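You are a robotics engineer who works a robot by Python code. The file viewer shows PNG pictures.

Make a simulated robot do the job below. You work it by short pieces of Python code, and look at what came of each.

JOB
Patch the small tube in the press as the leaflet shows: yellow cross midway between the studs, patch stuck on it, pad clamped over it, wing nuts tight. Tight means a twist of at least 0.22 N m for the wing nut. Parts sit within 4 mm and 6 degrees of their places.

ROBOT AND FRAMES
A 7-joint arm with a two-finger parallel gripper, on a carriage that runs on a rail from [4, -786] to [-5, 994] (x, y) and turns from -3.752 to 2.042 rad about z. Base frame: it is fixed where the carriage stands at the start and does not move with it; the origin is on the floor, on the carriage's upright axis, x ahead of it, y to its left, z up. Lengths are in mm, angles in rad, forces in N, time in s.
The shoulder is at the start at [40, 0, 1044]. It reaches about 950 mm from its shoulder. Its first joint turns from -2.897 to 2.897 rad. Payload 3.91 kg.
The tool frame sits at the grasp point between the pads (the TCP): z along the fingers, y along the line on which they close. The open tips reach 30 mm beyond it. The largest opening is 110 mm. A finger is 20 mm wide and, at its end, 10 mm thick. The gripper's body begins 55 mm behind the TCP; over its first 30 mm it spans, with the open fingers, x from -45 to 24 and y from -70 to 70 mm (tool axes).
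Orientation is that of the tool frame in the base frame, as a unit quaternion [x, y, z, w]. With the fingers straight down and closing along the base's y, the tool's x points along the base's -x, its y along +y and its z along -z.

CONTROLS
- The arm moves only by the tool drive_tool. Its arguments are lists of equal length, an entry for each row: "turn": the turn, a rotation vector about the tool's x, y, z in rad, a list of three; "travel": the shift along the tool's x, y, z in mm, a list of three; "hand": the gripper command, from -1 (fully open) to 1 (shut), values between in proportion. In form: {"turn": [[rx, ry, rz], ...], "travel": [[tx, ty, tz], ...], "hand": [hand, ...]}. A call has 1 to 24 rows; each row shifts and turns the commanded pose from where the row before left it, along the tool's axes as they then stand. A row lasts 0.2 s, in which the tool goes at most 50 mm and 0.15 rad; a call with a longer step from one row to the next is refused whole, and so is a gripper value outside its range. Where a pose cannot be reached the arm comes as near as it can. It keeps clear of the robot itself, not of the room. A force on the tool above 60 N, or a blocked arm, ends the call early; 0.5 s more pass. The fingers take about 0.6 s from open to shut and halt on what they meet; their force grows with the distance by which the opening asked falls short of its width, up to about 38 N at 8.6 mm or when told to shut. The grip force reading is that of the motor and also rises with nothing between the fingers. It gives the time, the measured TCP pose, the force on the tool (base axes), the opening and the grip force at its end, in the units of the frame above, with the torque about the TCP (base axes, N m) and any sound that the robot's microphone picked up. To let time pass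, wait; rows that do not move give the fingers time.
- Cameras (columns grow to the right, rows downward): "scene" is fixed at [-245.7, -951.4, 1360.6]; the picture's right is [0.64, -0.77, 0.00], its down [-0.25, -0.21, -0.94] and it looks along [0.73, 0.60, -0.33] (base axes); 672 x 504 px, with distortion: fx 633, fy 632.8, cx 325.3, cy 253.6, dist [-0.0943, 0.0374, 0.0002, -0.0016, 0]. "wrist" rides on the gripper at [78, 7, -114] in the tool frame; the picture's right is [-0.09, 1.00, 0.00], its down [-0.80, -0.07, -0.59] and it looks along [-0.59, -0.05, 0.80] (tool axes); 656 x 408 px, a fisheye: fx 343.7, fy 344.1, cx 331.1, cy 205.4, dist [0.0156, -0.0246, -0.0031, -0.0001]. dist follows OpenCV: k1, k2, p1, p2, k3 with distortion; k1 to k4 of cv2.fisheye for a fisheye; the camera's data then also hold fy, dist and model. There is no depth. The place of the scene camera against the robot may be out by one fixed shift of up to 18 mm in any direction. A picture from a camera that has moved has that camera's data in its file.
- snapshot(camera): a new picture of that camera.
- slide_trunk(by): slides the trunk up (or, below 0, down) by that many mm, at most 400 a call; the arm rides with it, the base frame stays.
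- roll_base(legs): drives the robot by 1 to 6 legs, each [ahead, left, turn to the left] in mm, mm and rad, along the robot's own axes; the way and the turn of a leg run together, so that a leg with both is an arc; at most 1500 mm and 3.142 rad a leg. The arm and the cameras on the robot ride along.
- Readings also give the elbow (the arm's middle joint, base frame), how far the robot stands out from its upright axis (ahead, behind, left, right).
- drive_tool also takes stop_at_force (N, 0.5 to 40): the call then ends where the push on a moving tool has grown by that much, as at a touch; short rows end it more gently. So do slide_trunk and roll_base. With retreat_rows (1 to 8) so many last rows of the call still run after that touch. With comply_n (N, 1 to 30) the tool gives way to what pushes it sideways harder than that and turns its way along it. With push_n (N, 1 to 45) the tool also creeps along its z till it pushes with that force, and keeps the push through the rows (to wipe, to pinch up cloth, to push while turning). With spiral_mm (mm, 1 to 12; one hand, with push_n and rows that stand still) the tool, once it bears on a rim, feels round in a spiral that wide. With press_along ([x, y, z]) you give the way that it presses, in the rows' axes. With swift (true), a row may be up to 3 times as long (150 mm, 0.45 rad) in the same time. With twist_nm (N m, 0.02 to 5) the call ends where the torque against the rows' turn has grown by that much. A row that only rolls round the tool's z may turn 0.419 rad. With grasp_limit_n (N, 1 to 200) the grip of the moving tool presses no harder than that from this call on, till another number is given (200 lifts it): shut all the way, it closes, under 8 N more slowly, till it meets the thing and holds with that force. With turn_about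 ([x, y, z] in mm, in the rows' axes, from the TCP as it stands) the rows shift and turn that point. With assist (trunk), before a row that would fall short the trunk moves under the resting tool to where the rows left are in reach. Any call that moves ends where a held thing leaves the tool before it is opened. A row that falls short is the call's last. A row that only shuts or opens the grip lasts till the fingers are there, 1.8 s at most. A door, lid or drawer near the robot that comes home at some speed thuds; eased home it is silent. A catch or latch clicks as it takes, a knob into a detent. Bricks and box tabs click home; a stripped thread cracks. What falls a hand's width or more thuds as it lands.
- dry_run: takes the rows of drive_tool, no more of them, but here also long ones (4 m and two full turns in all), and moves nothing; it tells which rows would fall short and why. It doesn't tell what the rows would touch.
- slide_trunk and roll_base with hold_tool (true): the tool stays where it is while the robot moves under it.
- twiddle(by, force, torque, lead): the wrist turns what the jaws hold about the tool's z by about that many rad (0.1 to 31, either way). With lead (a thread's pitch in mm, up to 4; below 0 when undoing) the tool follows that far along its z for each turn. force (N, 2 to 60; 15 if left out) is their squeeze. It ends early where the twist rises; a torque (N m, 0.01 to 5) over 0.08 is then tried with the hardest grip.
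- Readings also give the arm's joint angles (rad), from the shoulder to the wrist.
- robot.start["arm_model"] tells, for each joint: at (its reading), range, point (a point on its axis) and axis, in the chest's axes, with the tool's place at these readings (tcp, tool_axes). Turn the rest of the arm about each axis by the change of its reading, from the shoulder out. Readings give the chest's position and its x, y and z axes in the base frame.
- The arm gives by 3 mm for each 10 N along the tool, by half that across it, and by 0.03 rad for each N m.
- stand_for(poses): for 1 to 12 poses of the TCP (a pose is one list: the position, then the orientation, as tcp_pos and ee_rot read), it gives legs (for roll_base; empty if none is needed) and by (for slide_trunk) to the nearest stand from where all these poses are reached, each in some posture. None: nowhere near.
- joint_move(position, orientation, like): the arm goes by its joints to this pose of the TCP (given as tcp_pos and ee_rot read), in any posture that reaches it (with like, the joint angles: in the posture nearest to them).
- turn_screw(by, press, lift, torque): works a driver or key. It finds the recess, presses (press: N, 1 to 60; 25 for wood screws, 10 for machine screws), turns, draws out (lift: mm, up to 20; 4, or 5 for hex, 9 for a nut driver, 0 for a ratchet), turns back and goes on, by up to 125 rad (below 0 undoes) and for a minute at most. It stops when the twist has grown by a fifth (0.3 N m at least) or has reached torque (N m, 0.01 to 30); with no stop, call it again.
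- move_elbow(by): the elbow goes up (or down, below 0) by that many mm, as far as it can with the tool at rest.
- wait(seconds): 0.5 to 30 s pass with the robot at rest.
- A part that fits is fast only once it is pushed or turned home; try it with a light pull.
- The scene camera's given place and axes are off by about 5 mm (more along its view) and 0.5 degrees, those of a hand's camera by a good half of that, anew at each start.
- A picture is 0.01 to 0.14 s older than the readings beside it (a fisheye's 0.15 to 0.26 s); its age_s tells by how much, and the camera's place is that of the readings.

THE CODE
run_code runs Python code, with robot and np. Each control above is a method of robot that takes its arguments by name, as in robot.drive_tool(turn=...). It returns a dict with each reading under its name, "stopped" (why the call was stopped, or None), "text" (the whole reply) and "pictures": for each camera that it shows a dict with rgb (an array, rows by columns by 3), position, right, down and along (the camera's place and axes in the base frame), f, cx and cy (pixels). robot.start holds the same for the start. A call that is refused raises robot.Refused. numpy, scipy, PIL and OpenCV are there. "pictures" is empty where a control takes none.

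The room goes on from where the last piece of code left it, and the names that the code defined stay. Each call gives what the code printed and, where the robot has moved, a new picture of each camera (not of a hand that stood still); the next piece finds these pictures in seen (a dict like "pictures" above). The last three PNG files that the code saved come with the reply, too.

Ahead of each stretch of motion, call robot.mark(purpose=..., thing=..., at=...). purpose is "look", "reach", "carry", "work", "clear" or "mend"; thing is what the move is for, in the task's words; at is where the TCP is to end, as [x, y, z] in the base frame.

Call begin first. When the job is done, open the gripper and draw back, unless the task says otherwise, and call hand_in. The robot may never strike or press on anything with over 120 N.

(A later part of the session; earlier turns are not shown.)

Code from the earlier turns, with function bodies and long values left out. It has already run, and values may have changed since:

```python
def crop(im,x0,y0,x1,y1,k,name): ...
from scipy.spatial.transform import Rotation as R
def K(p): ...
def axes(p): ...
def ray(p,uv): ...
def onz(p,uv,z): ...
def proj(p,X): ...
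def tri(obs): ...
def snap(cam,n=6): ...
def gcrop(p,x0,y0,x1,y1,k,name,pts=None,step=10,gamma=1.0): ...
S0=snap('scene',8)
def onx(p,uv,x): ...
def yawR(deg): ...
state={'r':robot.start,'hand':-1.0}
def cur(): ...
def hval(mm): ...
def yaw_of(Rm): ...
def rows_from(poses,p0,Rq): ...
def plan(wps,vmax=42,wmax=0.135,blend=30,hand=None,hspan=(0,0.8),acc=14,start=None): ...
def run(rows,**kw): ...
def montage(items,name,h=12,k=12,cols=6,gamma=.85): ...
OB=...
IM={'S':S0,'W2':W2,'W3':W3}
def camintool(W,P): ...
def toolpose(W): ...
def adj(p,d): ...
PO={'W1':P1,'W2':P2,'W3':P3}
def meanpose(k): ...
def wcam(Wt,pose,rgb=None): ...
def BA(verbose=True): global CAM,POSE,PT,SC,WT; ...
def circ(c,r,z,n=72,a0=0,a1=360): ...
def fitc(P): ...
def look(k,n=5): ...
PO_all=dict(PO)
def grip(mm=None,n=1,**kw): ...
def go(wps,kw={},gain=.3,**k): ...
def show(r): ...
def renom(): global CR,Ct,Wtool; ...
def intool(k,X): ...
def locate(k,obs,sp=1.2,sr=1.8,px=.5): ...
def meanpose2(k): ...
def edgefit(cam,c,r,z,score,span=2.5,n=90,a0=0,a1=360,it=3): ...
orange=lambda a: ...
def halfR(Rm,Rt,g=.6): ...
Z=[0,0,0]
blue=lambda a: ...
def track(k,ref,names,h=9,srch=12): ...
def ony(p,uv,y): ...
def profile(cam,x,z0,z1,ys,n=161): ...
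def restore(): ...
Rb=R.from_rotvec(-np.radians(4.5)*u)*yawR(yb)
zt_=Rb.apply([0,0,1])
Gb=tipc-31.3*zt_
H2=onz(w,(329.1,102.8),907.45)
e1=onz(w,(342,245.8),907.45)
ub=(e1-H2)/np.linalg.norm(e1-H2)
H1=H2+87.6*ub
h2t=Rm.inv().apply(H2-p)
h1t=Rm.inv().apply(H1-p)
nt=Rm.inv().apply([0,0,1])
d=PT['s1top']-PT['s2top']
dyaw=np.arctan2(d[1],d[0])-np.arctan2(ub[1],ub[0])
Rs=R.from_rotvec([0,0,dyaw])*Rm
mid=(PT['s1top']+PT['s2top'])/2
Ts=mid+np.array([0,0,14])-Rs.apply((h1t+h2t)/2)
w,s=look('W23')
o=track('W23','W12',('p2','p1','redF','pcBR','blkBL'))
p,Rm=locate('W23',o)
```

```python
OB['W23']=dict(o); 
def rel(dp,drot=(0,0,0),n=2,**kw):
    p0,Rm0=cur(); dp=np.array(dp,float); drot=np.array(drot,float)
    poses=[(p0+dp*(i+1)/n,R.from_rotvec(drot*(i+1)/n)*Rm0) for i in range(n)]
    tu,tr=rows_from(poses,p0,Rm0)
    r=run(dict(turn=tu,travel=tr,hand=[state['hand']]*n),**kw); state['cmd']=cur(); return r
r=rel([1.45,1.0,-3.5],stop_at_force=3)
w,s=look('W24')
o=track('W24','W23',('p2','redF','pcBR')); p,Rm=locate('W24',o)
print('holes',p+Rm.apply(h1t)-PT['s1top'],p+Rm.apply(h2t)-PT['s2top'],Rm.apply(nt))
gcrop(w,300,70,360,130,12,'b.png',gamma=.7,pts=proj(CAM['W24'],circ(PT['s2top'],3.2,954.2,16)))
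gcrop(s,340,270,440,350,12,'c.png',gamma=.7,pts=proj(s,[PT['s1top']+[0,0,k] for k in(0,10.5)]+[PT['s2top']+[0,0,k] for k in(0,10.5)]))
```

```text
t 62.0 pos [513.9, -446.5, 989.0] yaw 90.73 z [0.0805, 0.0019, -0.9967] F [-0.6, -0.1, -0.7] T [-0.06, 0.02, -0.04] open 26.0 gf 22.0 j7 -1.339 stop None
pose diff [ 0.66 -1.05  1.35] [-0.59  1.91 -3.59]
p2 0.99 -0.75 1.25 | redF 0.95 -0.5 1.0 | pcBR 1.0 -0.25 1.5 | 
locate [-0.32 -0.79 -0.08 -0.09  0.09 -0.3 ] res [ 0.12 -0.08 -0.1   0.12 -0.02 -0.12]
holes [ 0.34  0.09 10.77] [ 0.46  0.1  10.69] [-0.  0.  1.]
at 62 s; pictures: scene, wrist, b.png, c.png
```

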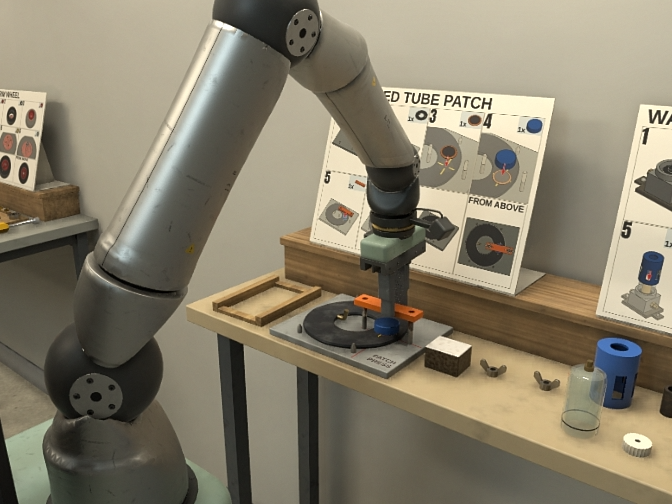

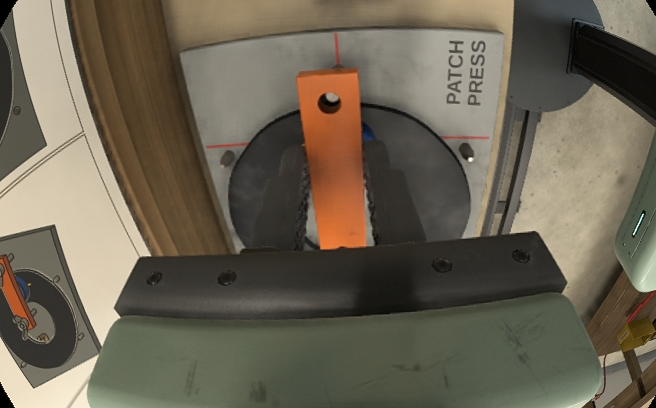

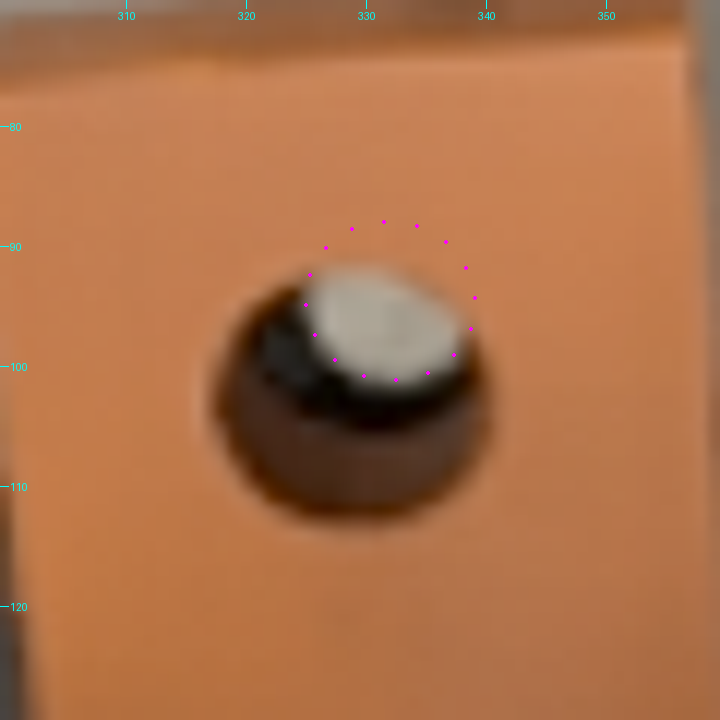

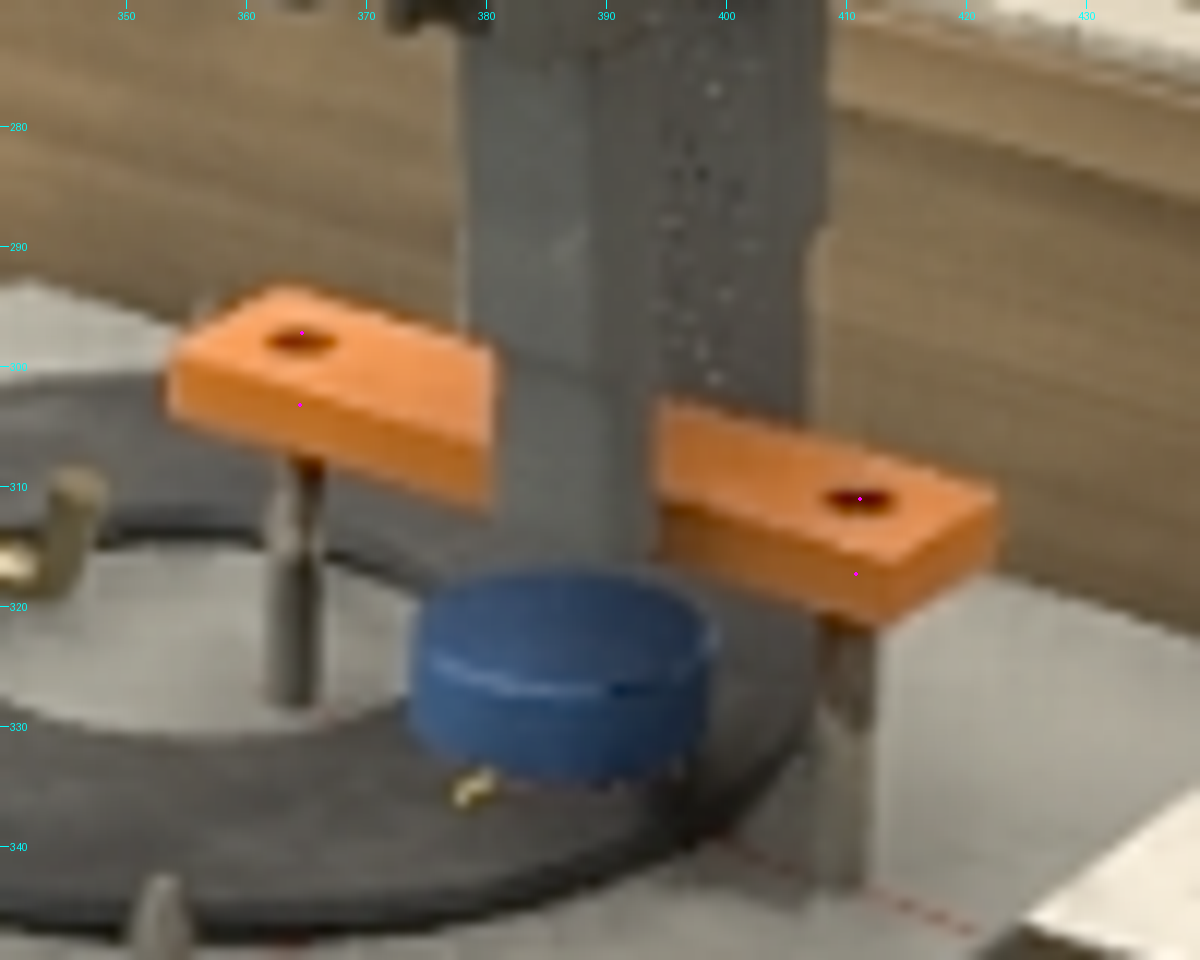

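```python
p0,Rm0=cur(); steps=[[-.3,0,-1.5],[0,0,-1.5],[0,0,-1.5],[0,0,-2],[0,0,-3],[0,0,-3],[0,0,-3],[0,0,-3],[0,0,-2.5],[0,0,-2],[0,0,-1.5],[0,0,-1.5]]
r=robot.drive_tool(turn=[Z]*len(steps),travel=Rm0.inv().apply(steps).tolist(),hand=[1]*len(steps),stop_at_force=4); show(r); state['cmd']=cur()
w,s=look('W25')
o=track('W25','W23',('p2','redF','pcBR')); p,Rm=locate('W25',o)
print('holes',p+Rm.apply(h1t)-PT['s1top'],p+Rm.apply(h2t)-PT['s2top'],Rm.apply(nt))
gcrop(w,270,50,400,260,6,'b.png',gamma=.7,pts=proj(CAM['W25'],circ(PT['s2top'],3.2,954.2,16)))
gcrop(s,340,270,440,350,12,'c.png',gamma=.7)
```

```text
t 64.7 pos [514.1, -447.1, 971.3] yaw 90.73 z [0.0805, 0.0019, -0.9967] F [-0.3, 0.2, -1.4] T [-0.04, -0.01, -0.01] open 25.8 gf 21.7 j7 -1.314 stop stopped in row 11: the force on the tool changed by as much as was asked; the commanded pose now lies on the row's line, as far along as the tool got
   {'stopped in row 11': "the force on the tool changed by as much as was asked; the commanded pose now lies on the row's line, as far along as the tool got"}
pose diff [-0.25  1.08 -1.31] [-0.56 -0.42 -1.43]
p2 0.98 0.5 2.75 | redF 0.95 0.5 2.25 | pcBR 0.99 0.0 2.75 | 
locate [ 0.23 -1.27 -0.84 -0.06  0.17 -0.77] res [-0.06 -0.13 -0.05  0.2   0.04 -0.23]
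holes [ 0.63  0.08 -9.01] [ 0.8   0.09 -9.09] [-0.  0.  1.]
at 65 s; pictures: scene, wrist, b.png, c.png
```

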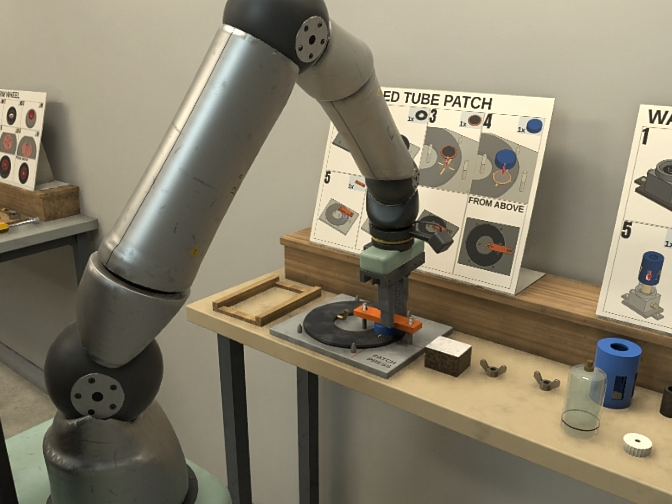

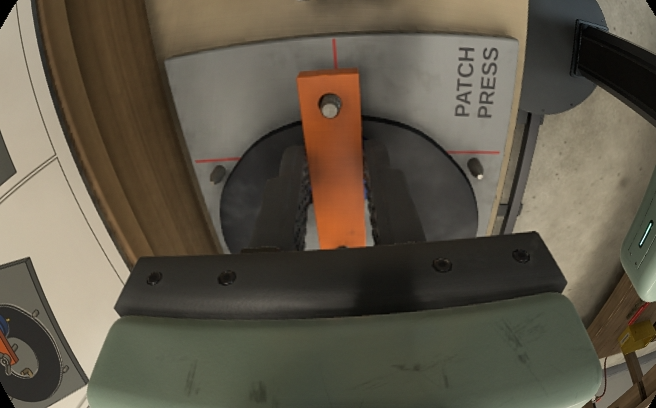

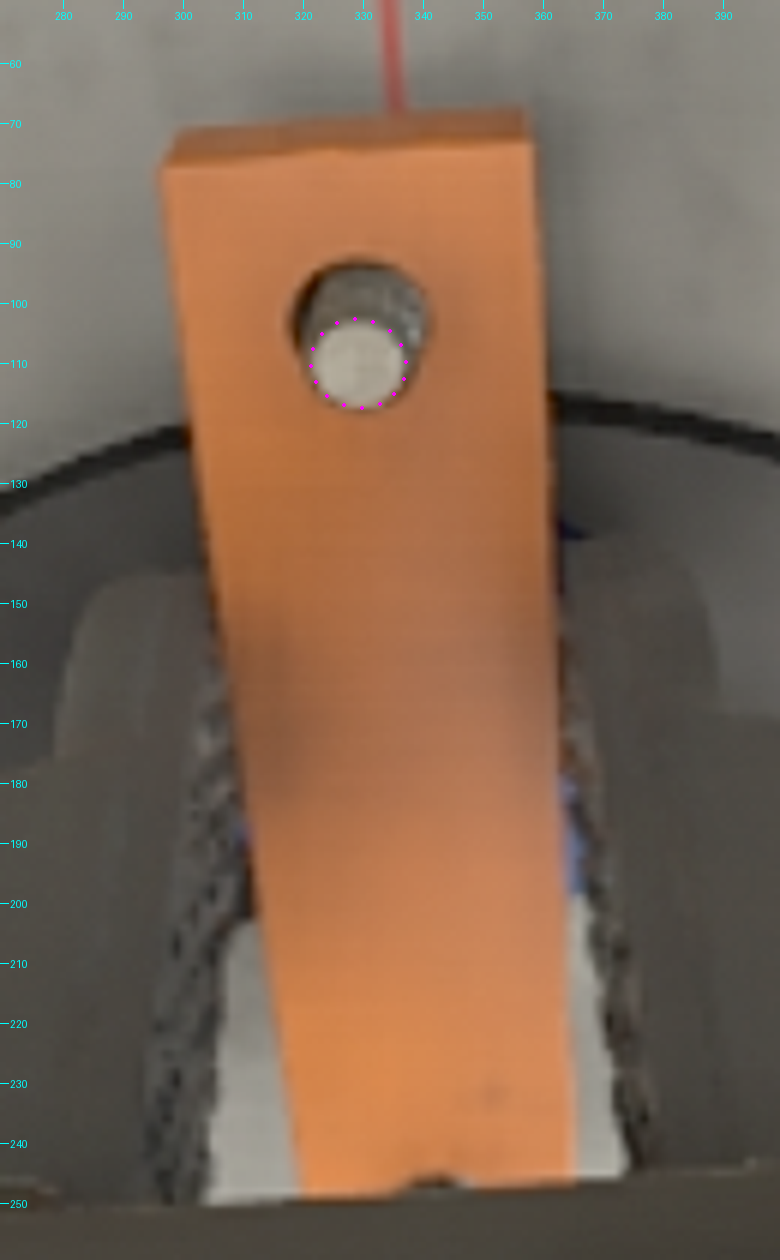

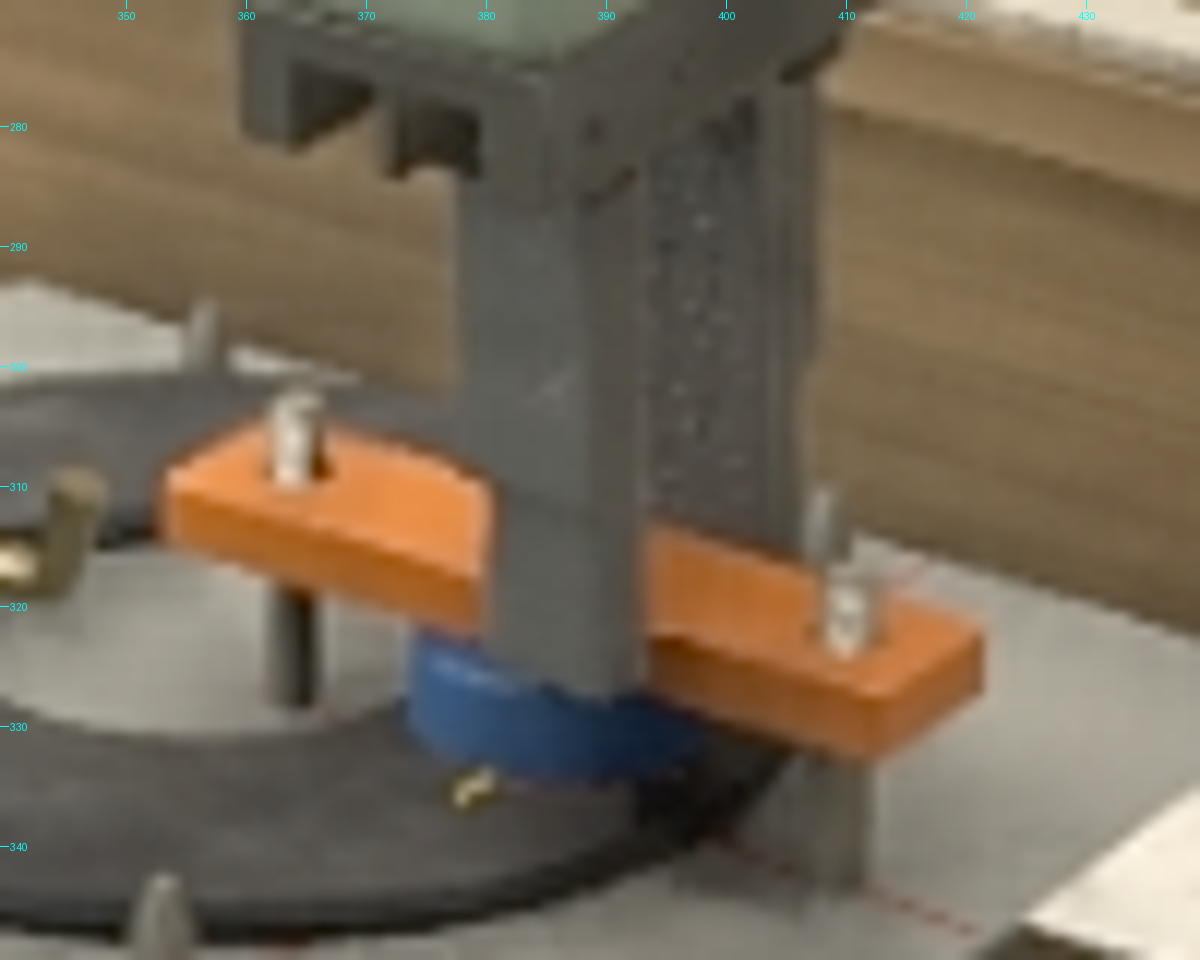

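```python
p0,Rm0=cur(); steps=[[-.6,0,-1.5],[0,0,-1.2],[0,0,0],[0,0,0],[0,0,0]]
r=robot.drive_tool(turn=[Z]*len(steps),travel=Rm0.inv().apply(steps).tolist(),hand=[1]*len(steps),push_n=3,press_along=Rm0.inv().apply([0,0,-1]).tolist()); show(r); state['cmd']=cur()
w,s=look('W26')
o=track('W26','W23',('p2','redF','pcBR')); p,Rm=locate('W26',o)
print('holes',p+Rm.apply(h1t)-PT['s1top'],p+Rm.apply(h2t)-PT['s2top'],Rm.apply(nt))
gcrop(w,270,50,400,260,5,'b.png',gamma=.7,pts=proj(CAM['W26'],circ(PT['s2top'],3.2,954.2,16)))
gcrop(s,340,280,440,360,12,'c.png',gamma=.7)
montage([('n1',IM['W20'],(446,162)),('n1',IM['W22'],(455,181)),('n2',IM['W22'],(418,32)),('n1',IM['W2'],(199,57)),('n2',IM['W2'],(121,89)),('n2',IM['W10'],(147,222)),('n1',S0,(492,368)),('n2',S0,(546,381))],'a.png',h=42,k=5,cols=4)
```

```text
t 65.9 pos [512.5, -449.0, 971.6] yaw 90.58 z [0.0819, 0.0061, -0.9966] F [0.9, 0.9, -0.8] T [0.05, -0.02, -0.04] open 25.8 gf 22.1 j7 -1.318 stop None
   {'mean force': [2.04, 0.42, 2.44]}
pose diff [ 0.08  2.66 -2.32] [-0.17  0.33 -2.05]
p2 0.99 1.75 1.75 | redF 0.96 1.75 1.5 | pcBR 0.98 0.5 0.5 | 
locate [ 0.81 -0.34 -1.01 -0.09 -0.41  0.58] res [-0.02 -0.17 -0.05 -0.04  0.01  0.14]
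holes [-0.1   0.01 -9.13] [-0.06  0.02 -9.61] [-0. -0.  1.]
at 66 s; pictures: scene, wrist, b.png, c.png, a.png
```

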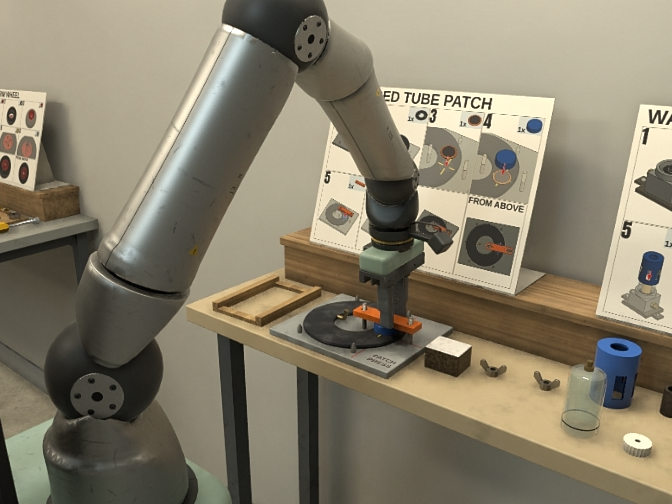

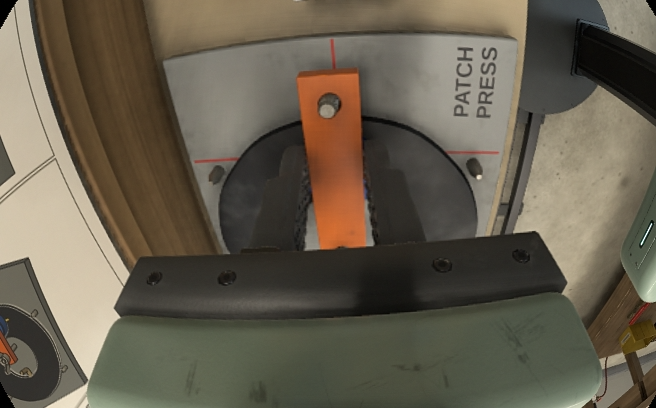

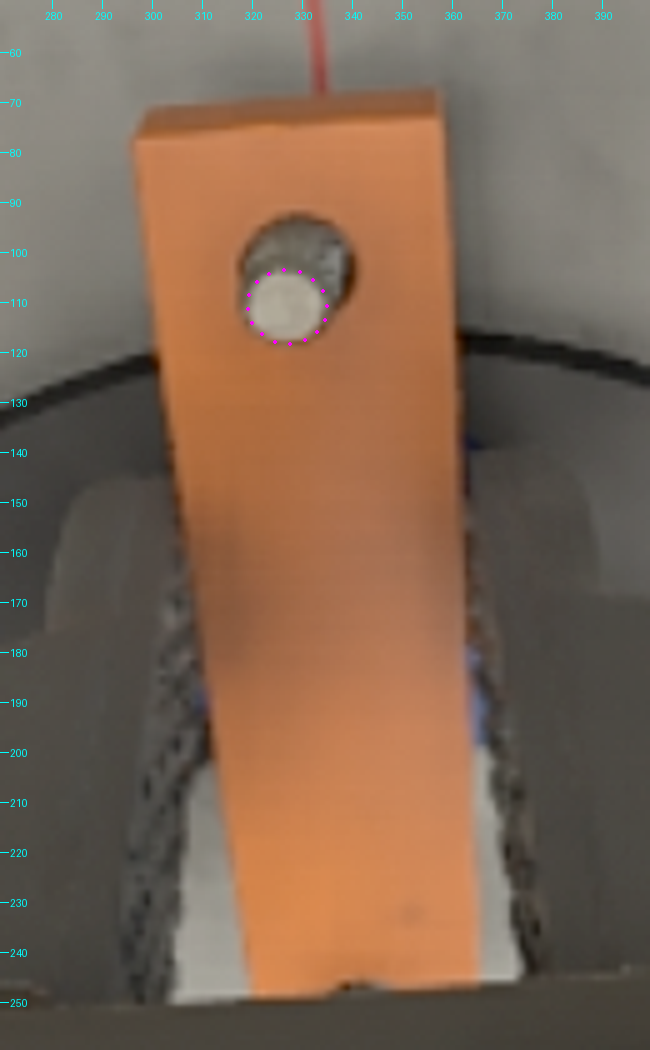

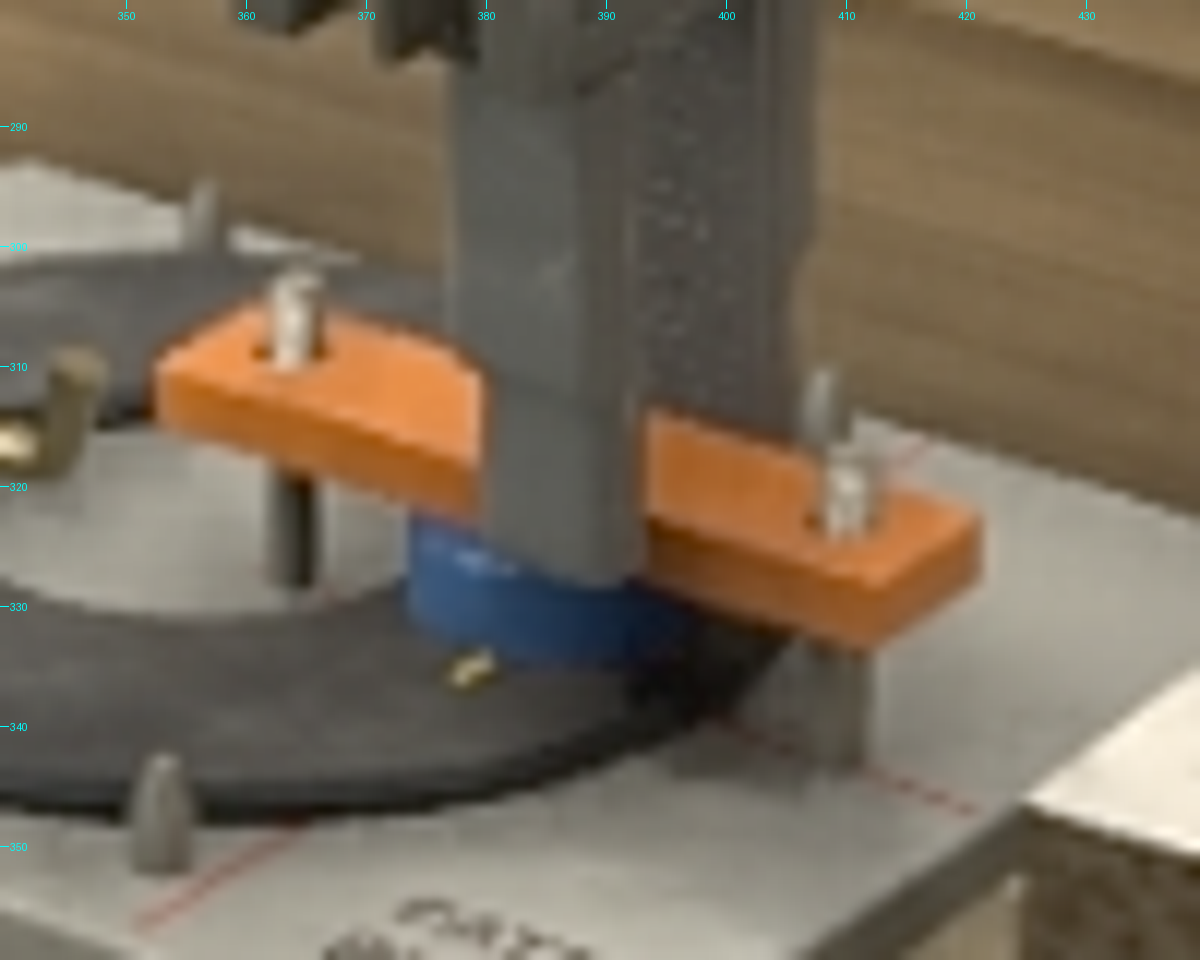

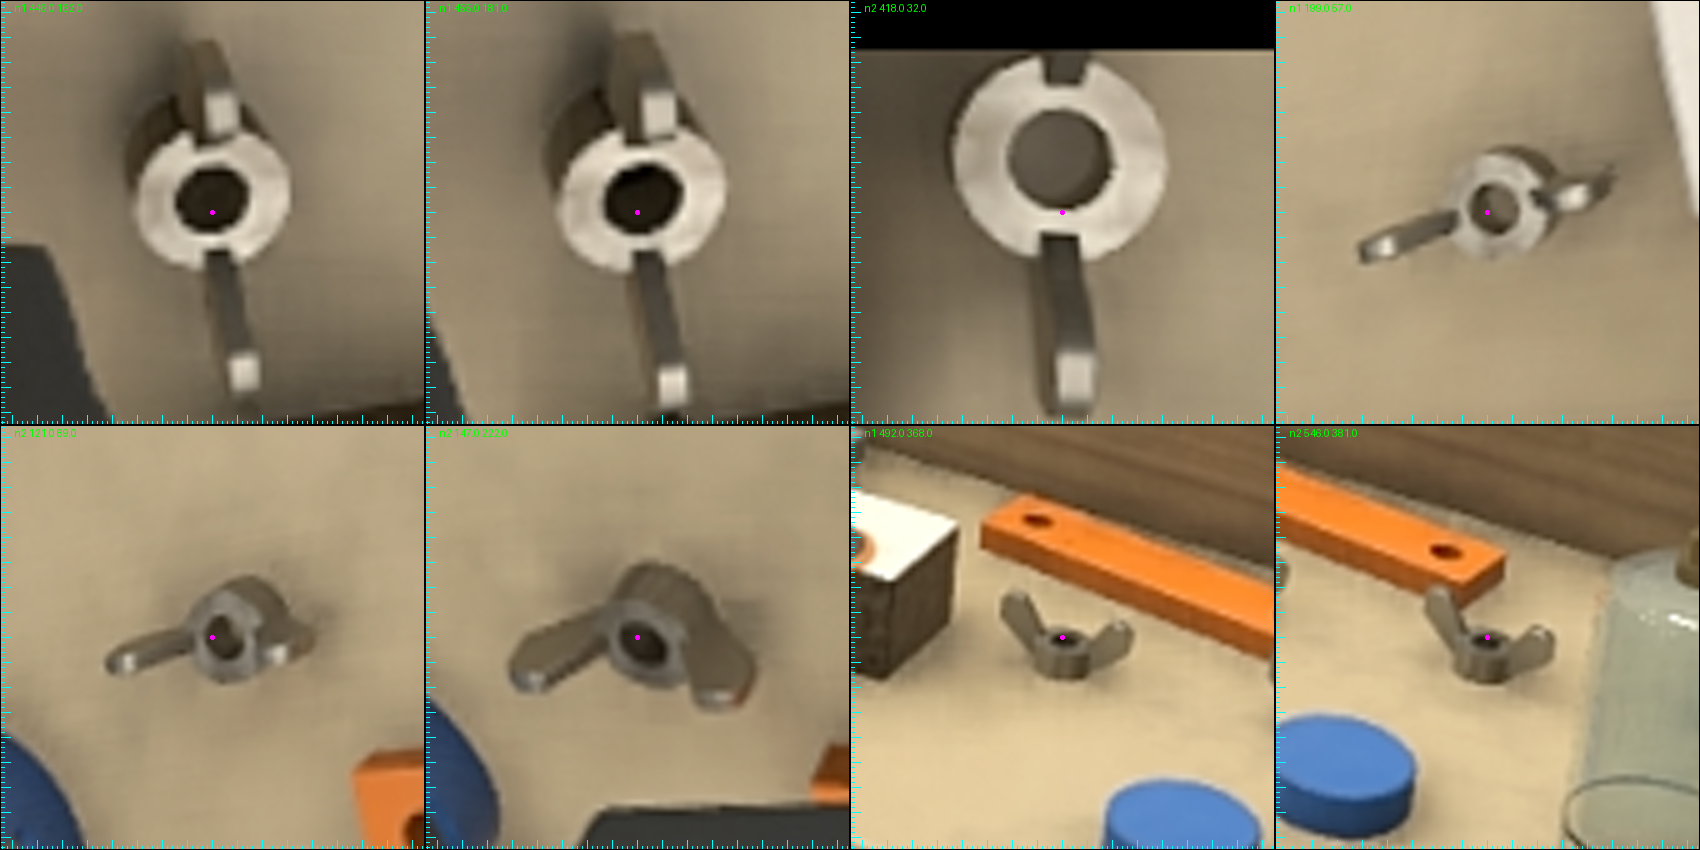

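```python
a=tri([(CAM['W20'],(452.3,193.7)),(CAM['W2'],(216.5,53.7))]); b=tri([(CAM['W20'],(447.8,141.7)),(CAM['W2'],(178.3,63.8))]); print(a,b)
d=a[0]-b[0]; y1=np.degrees(np.arctan2(d[1],d[0])); zw=(a[0][2]+b[0][2])/2
q=onz(CAM['W2'],[(133.5,92.5),(104.5,94)],zw); d=q[0]-q[1]; y2=np.degrees(np.arctan2(d[1],d[0])); print(y1,y2,q,onz(CAM['W22'],(420.7,65),zw))
print('pad top',onx(SC,(386.3,322),515.3),'bar corner',onx(SC,[(412.3,327.7),(412,333.4)],503))
robot.mark(purpose='clear',thing='clamp bar',at=[513,-448,1005])
r=grip(36)
state['cmd']=POSE['W26']; p=state['cmd'][0]; Rn=yawR(y1); N1=PT['n1']
robot.mark(purpose='reach',thing='first wing nut',at=[N1[0],N1[1],931])
r=go([([p[0]-1,p[1],1008],state['cmd'][1]),([N1[0],N1[1],1000],Rn),([N1[0],N1[1],950],Rn)],blend=20,hand=hval(30),hspan=(.3,.7),vmax=34,acc=9)
w,s=look('W27')
gcrop(w,270,70,400,200,8,'a.png',gamma=.7,pts=proj(w,[N1]))
gcrop(s,340,280,440,360,12,'c.png',gamma=.7)
```

```text
(array([ 527.12, -597.9 ,  916.28]), [0.22, 0.22]) (array([ 528.86, -629.02,  916.03]), [0.18, 0.18])
93.20871596308824 79.84856795629672 [[ 543.04 -674.3   916.15]
 [ 537.79 -703.58  916.15]] [ 542.16 -673.77  916.15]
pad top [ 515.3 -434.9  933.6] bar corner [[ 503.   -490.65  944.99]
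 [ 503.   -490.61  935.43]]
t 66.4 pos [512.6, -447.8, 967.9] yaw 90.42 z [0.0805, 0.0045, -0.9967] F [0.7, 0.0, -0.3] T [0.03, -0.01, 0.01] open 35.8 gf 0.0 j7 -1.316 stop None
   {'mean force': [0.09, -0.06, 0.15]}
t 69.1 pos [527.0, -614.6, 949.9] yaw 93.32 z [-0.0057, -0.0002, -1.0] F [-0.3, 0.0, 0.4] T [-0.01, 0.03, -0.01] open 29.6 gf 0.0 j7 -1.679 stop None
   err [-1.33 -0.66 -0.1 ] [-0.16  5.66  2.01]
pose diff [1.35 1.31 0.24] [ 0.74 -0.66 -4.71]
at 69 s; pictures: scene, wrist, a.png, c.png
```

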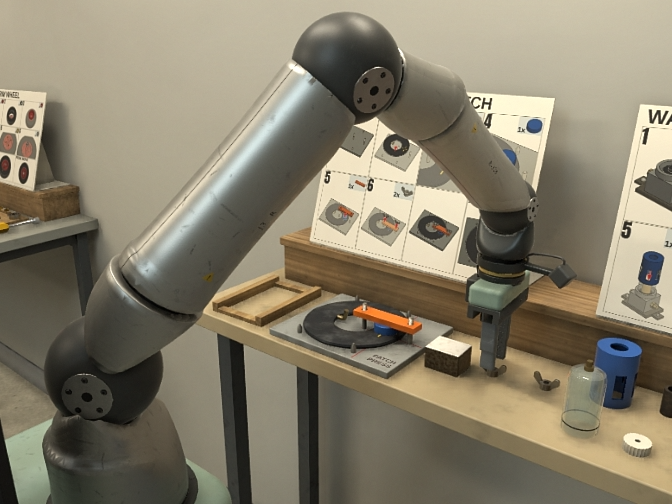

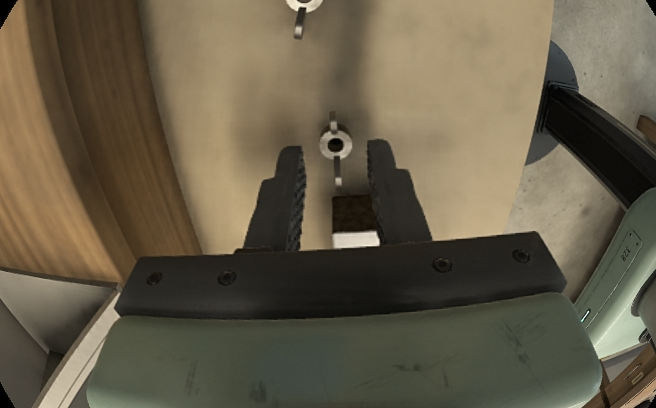

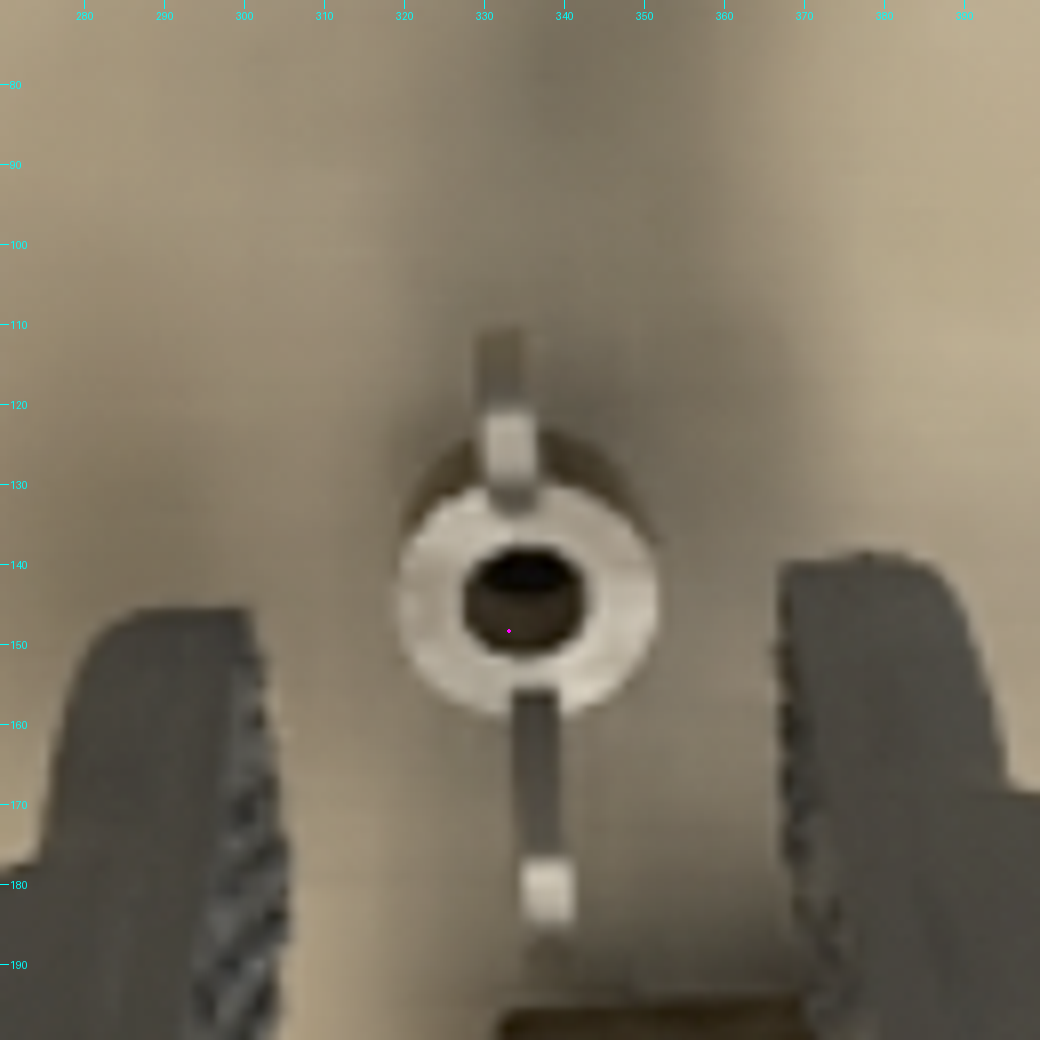

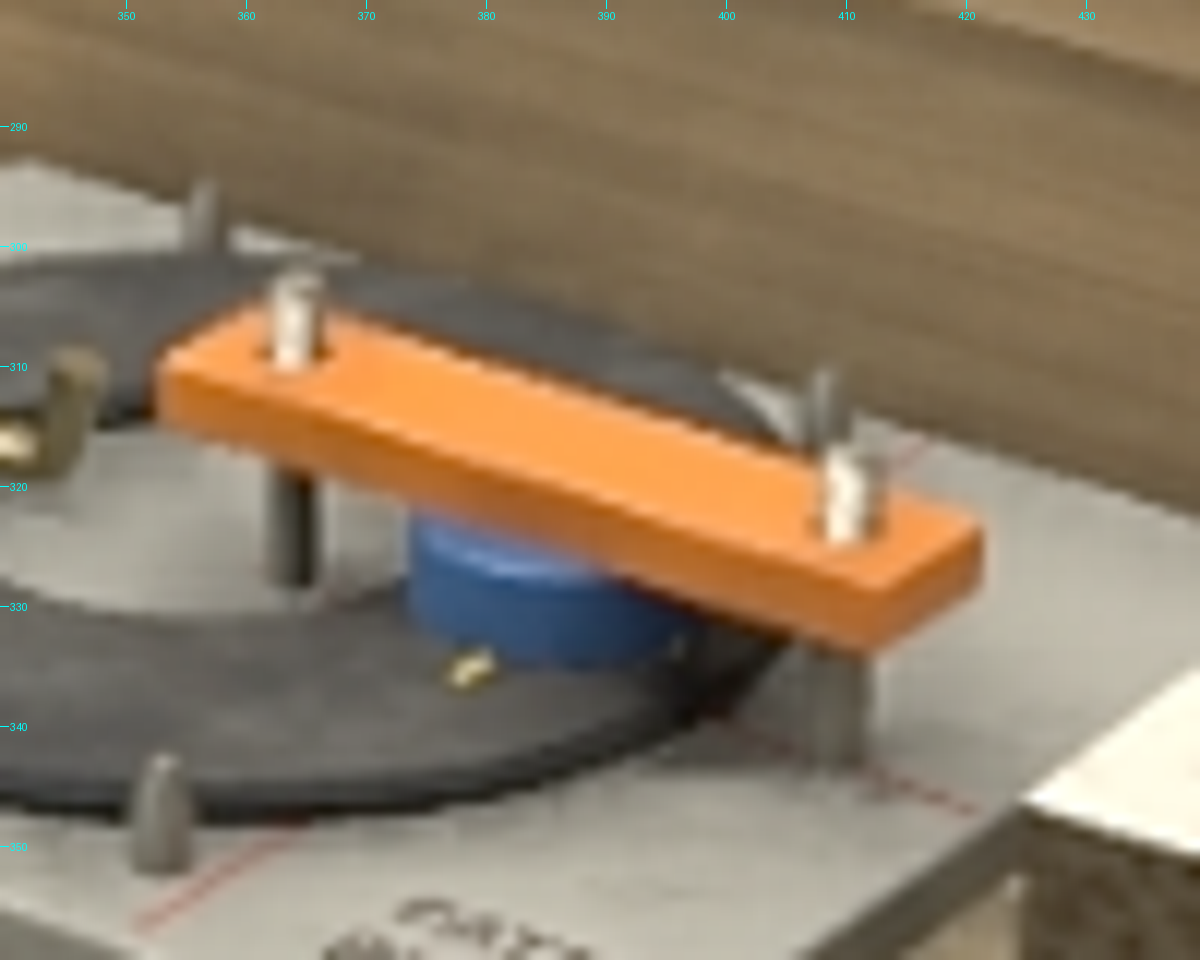

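```python
OB['W27']={'n1':(335.1,144.7)}
p,Rm=locate('W27',OB['W27']); print(p)
state['cmd']=(p,halfR(Rm,Rn,.8))
r=go([([N1[0],N1[1],930.8],Rn)],vmax=5,acc=3,kw=dict(stop_at_force=3))
w,s=look('W28')
p,Rm=locate('W28',track('W28','W27',['n1'])); print(p,intool('W28',N1))
gcrop(w,270,100,400,230,8,'a.png',gamma=.7)
gcrop(s,465,335,525,390,16,'c.png',gamma=.7)
```

```text
locate [ 1.02  1.59  0.78  0.15 -0.1   0.  ] res [-0.09  0.16]
[ 528.69 -612.36  950.8 ]
t 70.7 pos [528.2, -615.4, 930.3] yaw 93.16 z [0.003, -0.0056, -1.0] F [-0.3, -0.3, 0.9] T [-0.02, 0.05, 0.0] open 29.7 gf 0.1 j7 -1.648 stop None
   err [-0.13 -1.46 -0.5 ] [-5.58 -2.99 -0.81]
pose diff [-0.69  1.64  0.56] [ 1.11 -0.33  0.35]
n1 0.98 0.75 0.75 | 
locate [ 0.33 -0.3  -0.17 -0.02 -0.02 -0.  ] res [-0.03 -0.03]
[ 528.18 -614.88  930.41] [-1.05 -0.13 23.58]
at 71 s; pictures: scene, wrist, a.png, c.png
```

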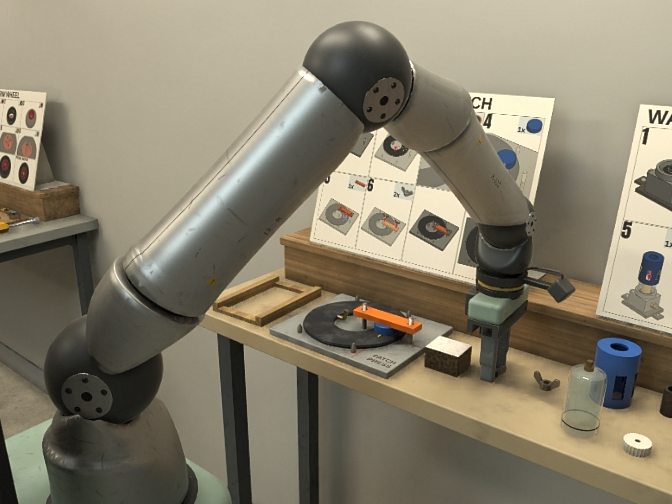

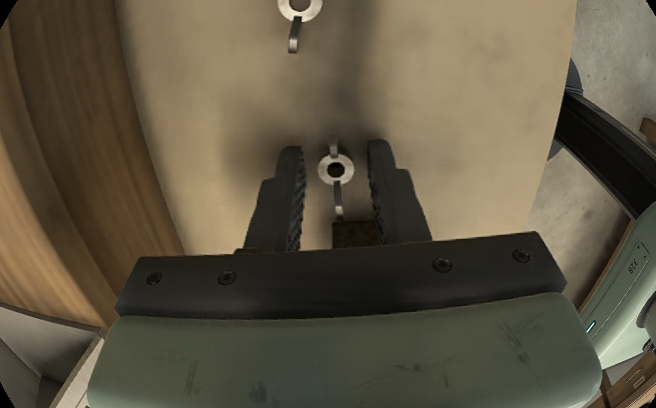

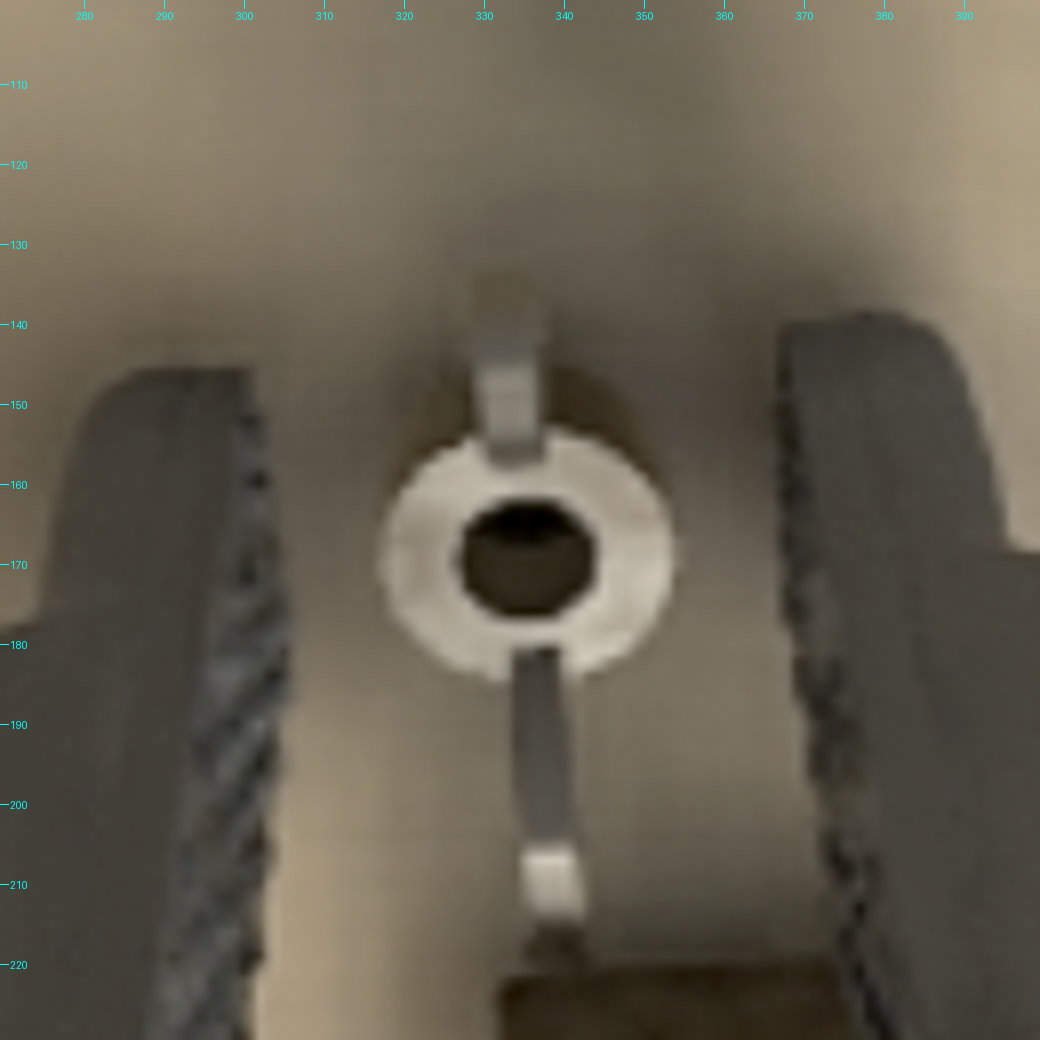

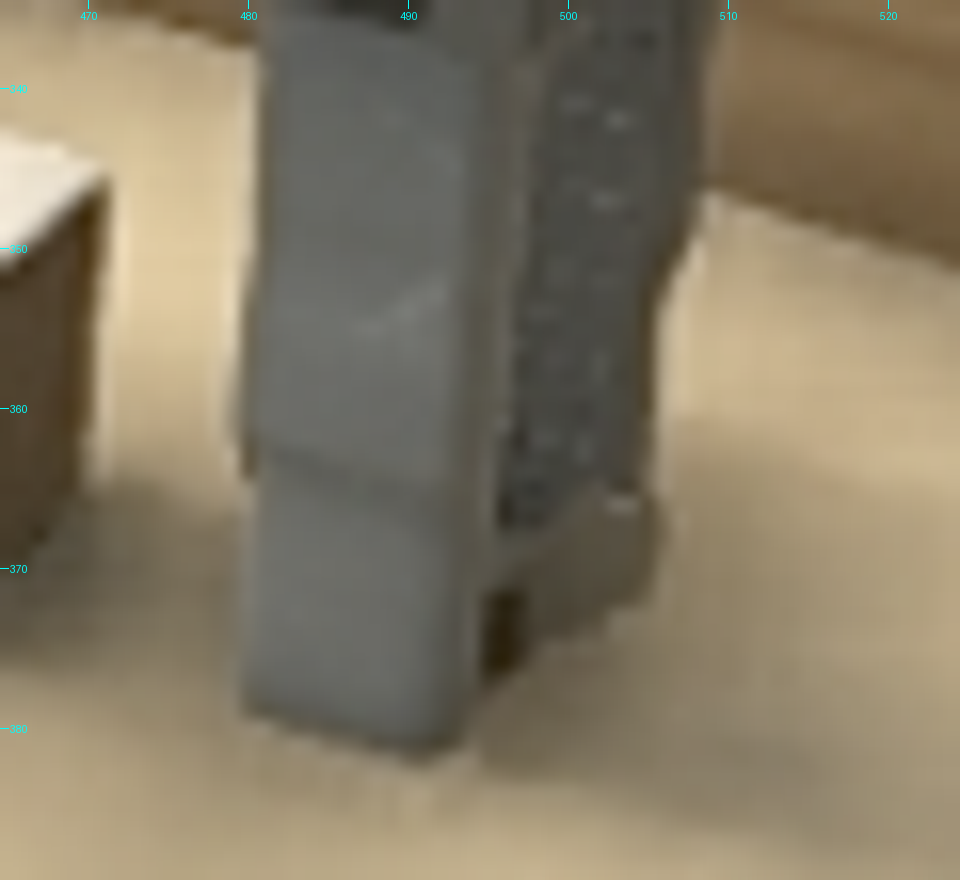

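```python
r=robot.drive_tool(turn=[Z,Z],travel=[[-.9,0,-.3],Z],hand=[hval(24),1],grasp_limit_n=30); show(r); state['hand']=1.
w,s=look('W29')
wt=dict(WT); wt['rgb']=w['rgb']
zn=POSE['W29'][0][2]-N1[2]; print(zn)
for z in(23,24,25): print(z,edgefit(wt,(0,0),4,z,lambda a:-a[...,0],span=1.6,n=30),edgefit(wt,(0,0),8.7,z,lambda a:a[...,0],span=1.5,n=30))
gcrop(w,270,100,400,230,8,'a.png',gamma=.7,pts=proj(WT,[[0,0,23.9],[0,0,14.5]]))
```

```text
t 71.9 pos [528.2, -615.4, 930.3] yaw 93.16 z [0.003, -0.0056, -1.0] F [0.0, 0.7, -0.4] T [-0.01, 0.0, 0.0] open 15.8 gf 27.5 j7 -1.646 stop None
pose diff [-0.64  1.66  0.57] [1.26 0.12 0.4 ]
23.766329116150246
23 (array([-0.6 ,  0.06]), 4.16, 0.11) (array([-0.7 ,  0.02]), 8.48, 0.23)
24 (array([-1.19,  0.03]), 4.2, 0.11) (array([-1.28, -0.01]), 8.54, 0.23)
25 (array([-1.79,  0.01]), 4.23, 0.11) (array([-1.87, -0.04]), 8.6, 0.23)
at 72 s; pictures: scene, wrist, a.png
```

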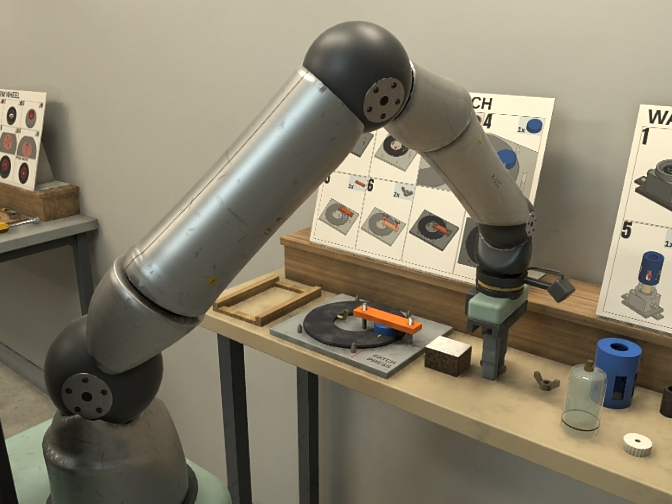

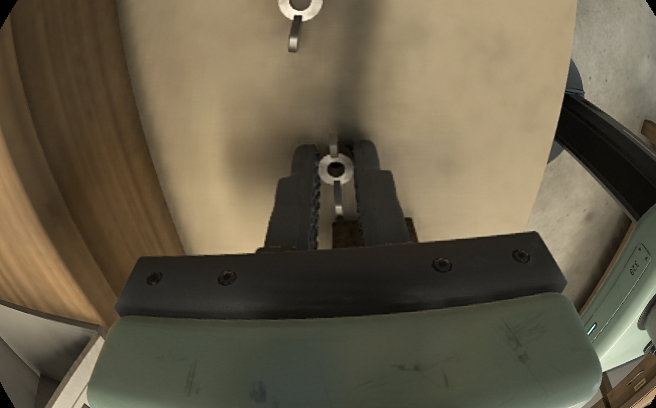

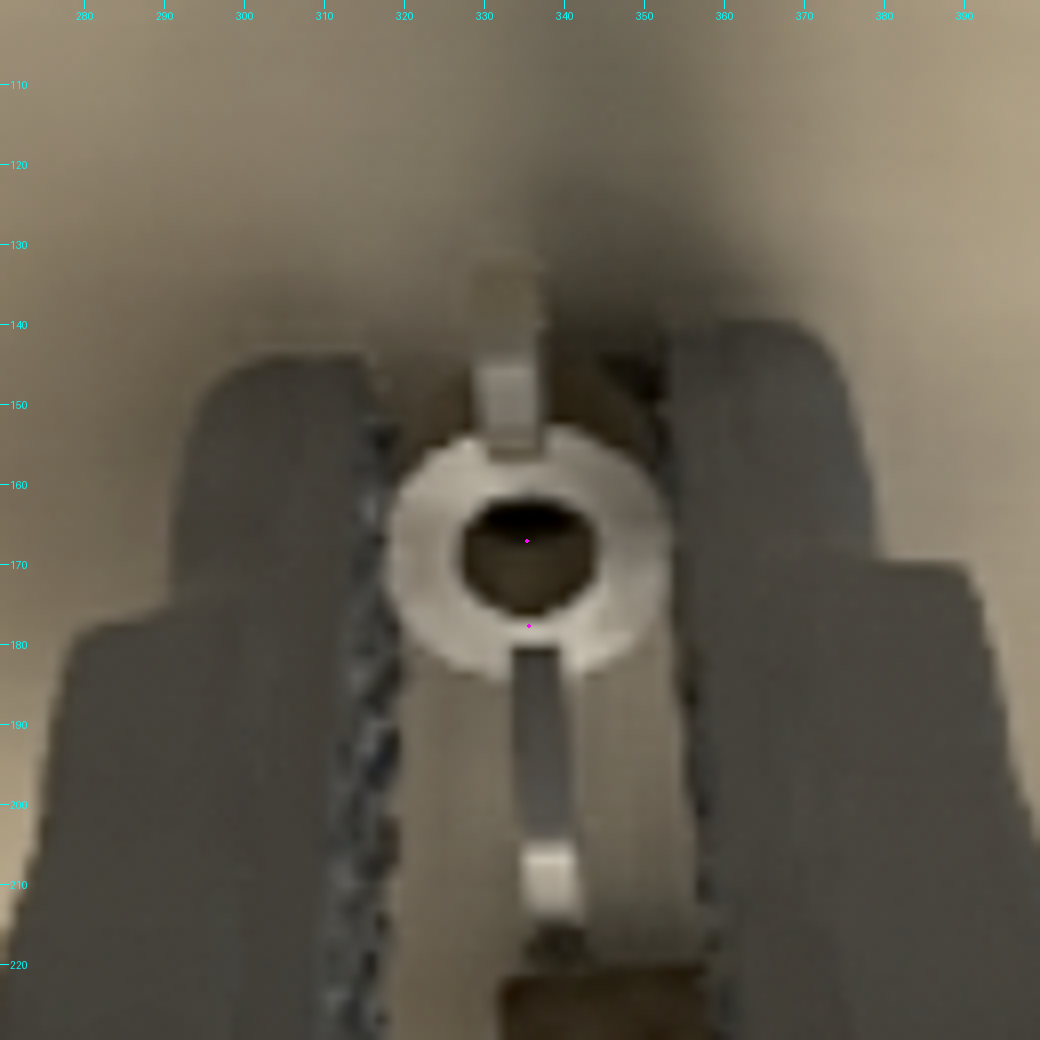

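```python
nut=np.array([-1.05,0,32.7]); S1t=PT['s1top'].copy(); S2t=PT['s2top'].copy()
Rw=yawR(170); T=S1t+[0,0,5]-Rw.apply(nut); p=POSE['W28'][0]
state['cmd']=(p+[0,.7,.2],halfR(POSE['W28'][1],Rn,.4))
wps=[([p[0],p[1],1008],Rn),([T[0],T[1],1015],Rw),(T,Rw)]
print(robot.dry_run(**plan(wps,start=state['cmd'],blend=20,vmax=34,acc=8))['text'])
robot.mark(purpose='carry',thing='first wing nut',at=(T-[0,0,6]).tolist())
r=go(wps,blend=20,vmax=34,acc=8)
w,s=look('W30')
lm=('p1','p2','p3','p4','s1top','s2top','pcBR')
gcrop(w,100,0,620,270,3,'a.png',gamma=.7,step=20,pts=proj(w,[PT[k] for k in lm]))
gcrop(s,330,270,400,330,15,'c.png',gamma=.7)
montage([(k,w,proj(w,PT[k])) for k in lm],'b.png',h=16,k=7,cols=7)
```

```text
every row is in reach
t 75.8 pos [514.0, -391.4, 990.5] yaw 170.02 z [0.0016, -0.0042, -1.0] F [0.7, 1.2, -1.2] T [0.03, 0.0, -0.01] open 15.8 gf 26.9 j7 -2.433 stop None
   err [-2.18  0.49 -1.32] [-4.16 -1.64  0.28]
pose diff [0.49 1.59 0.45] [ 2.58  1.33 -2.97]
at 76 s; pictures: scene, wrist, a.png, c.png, b.png
```

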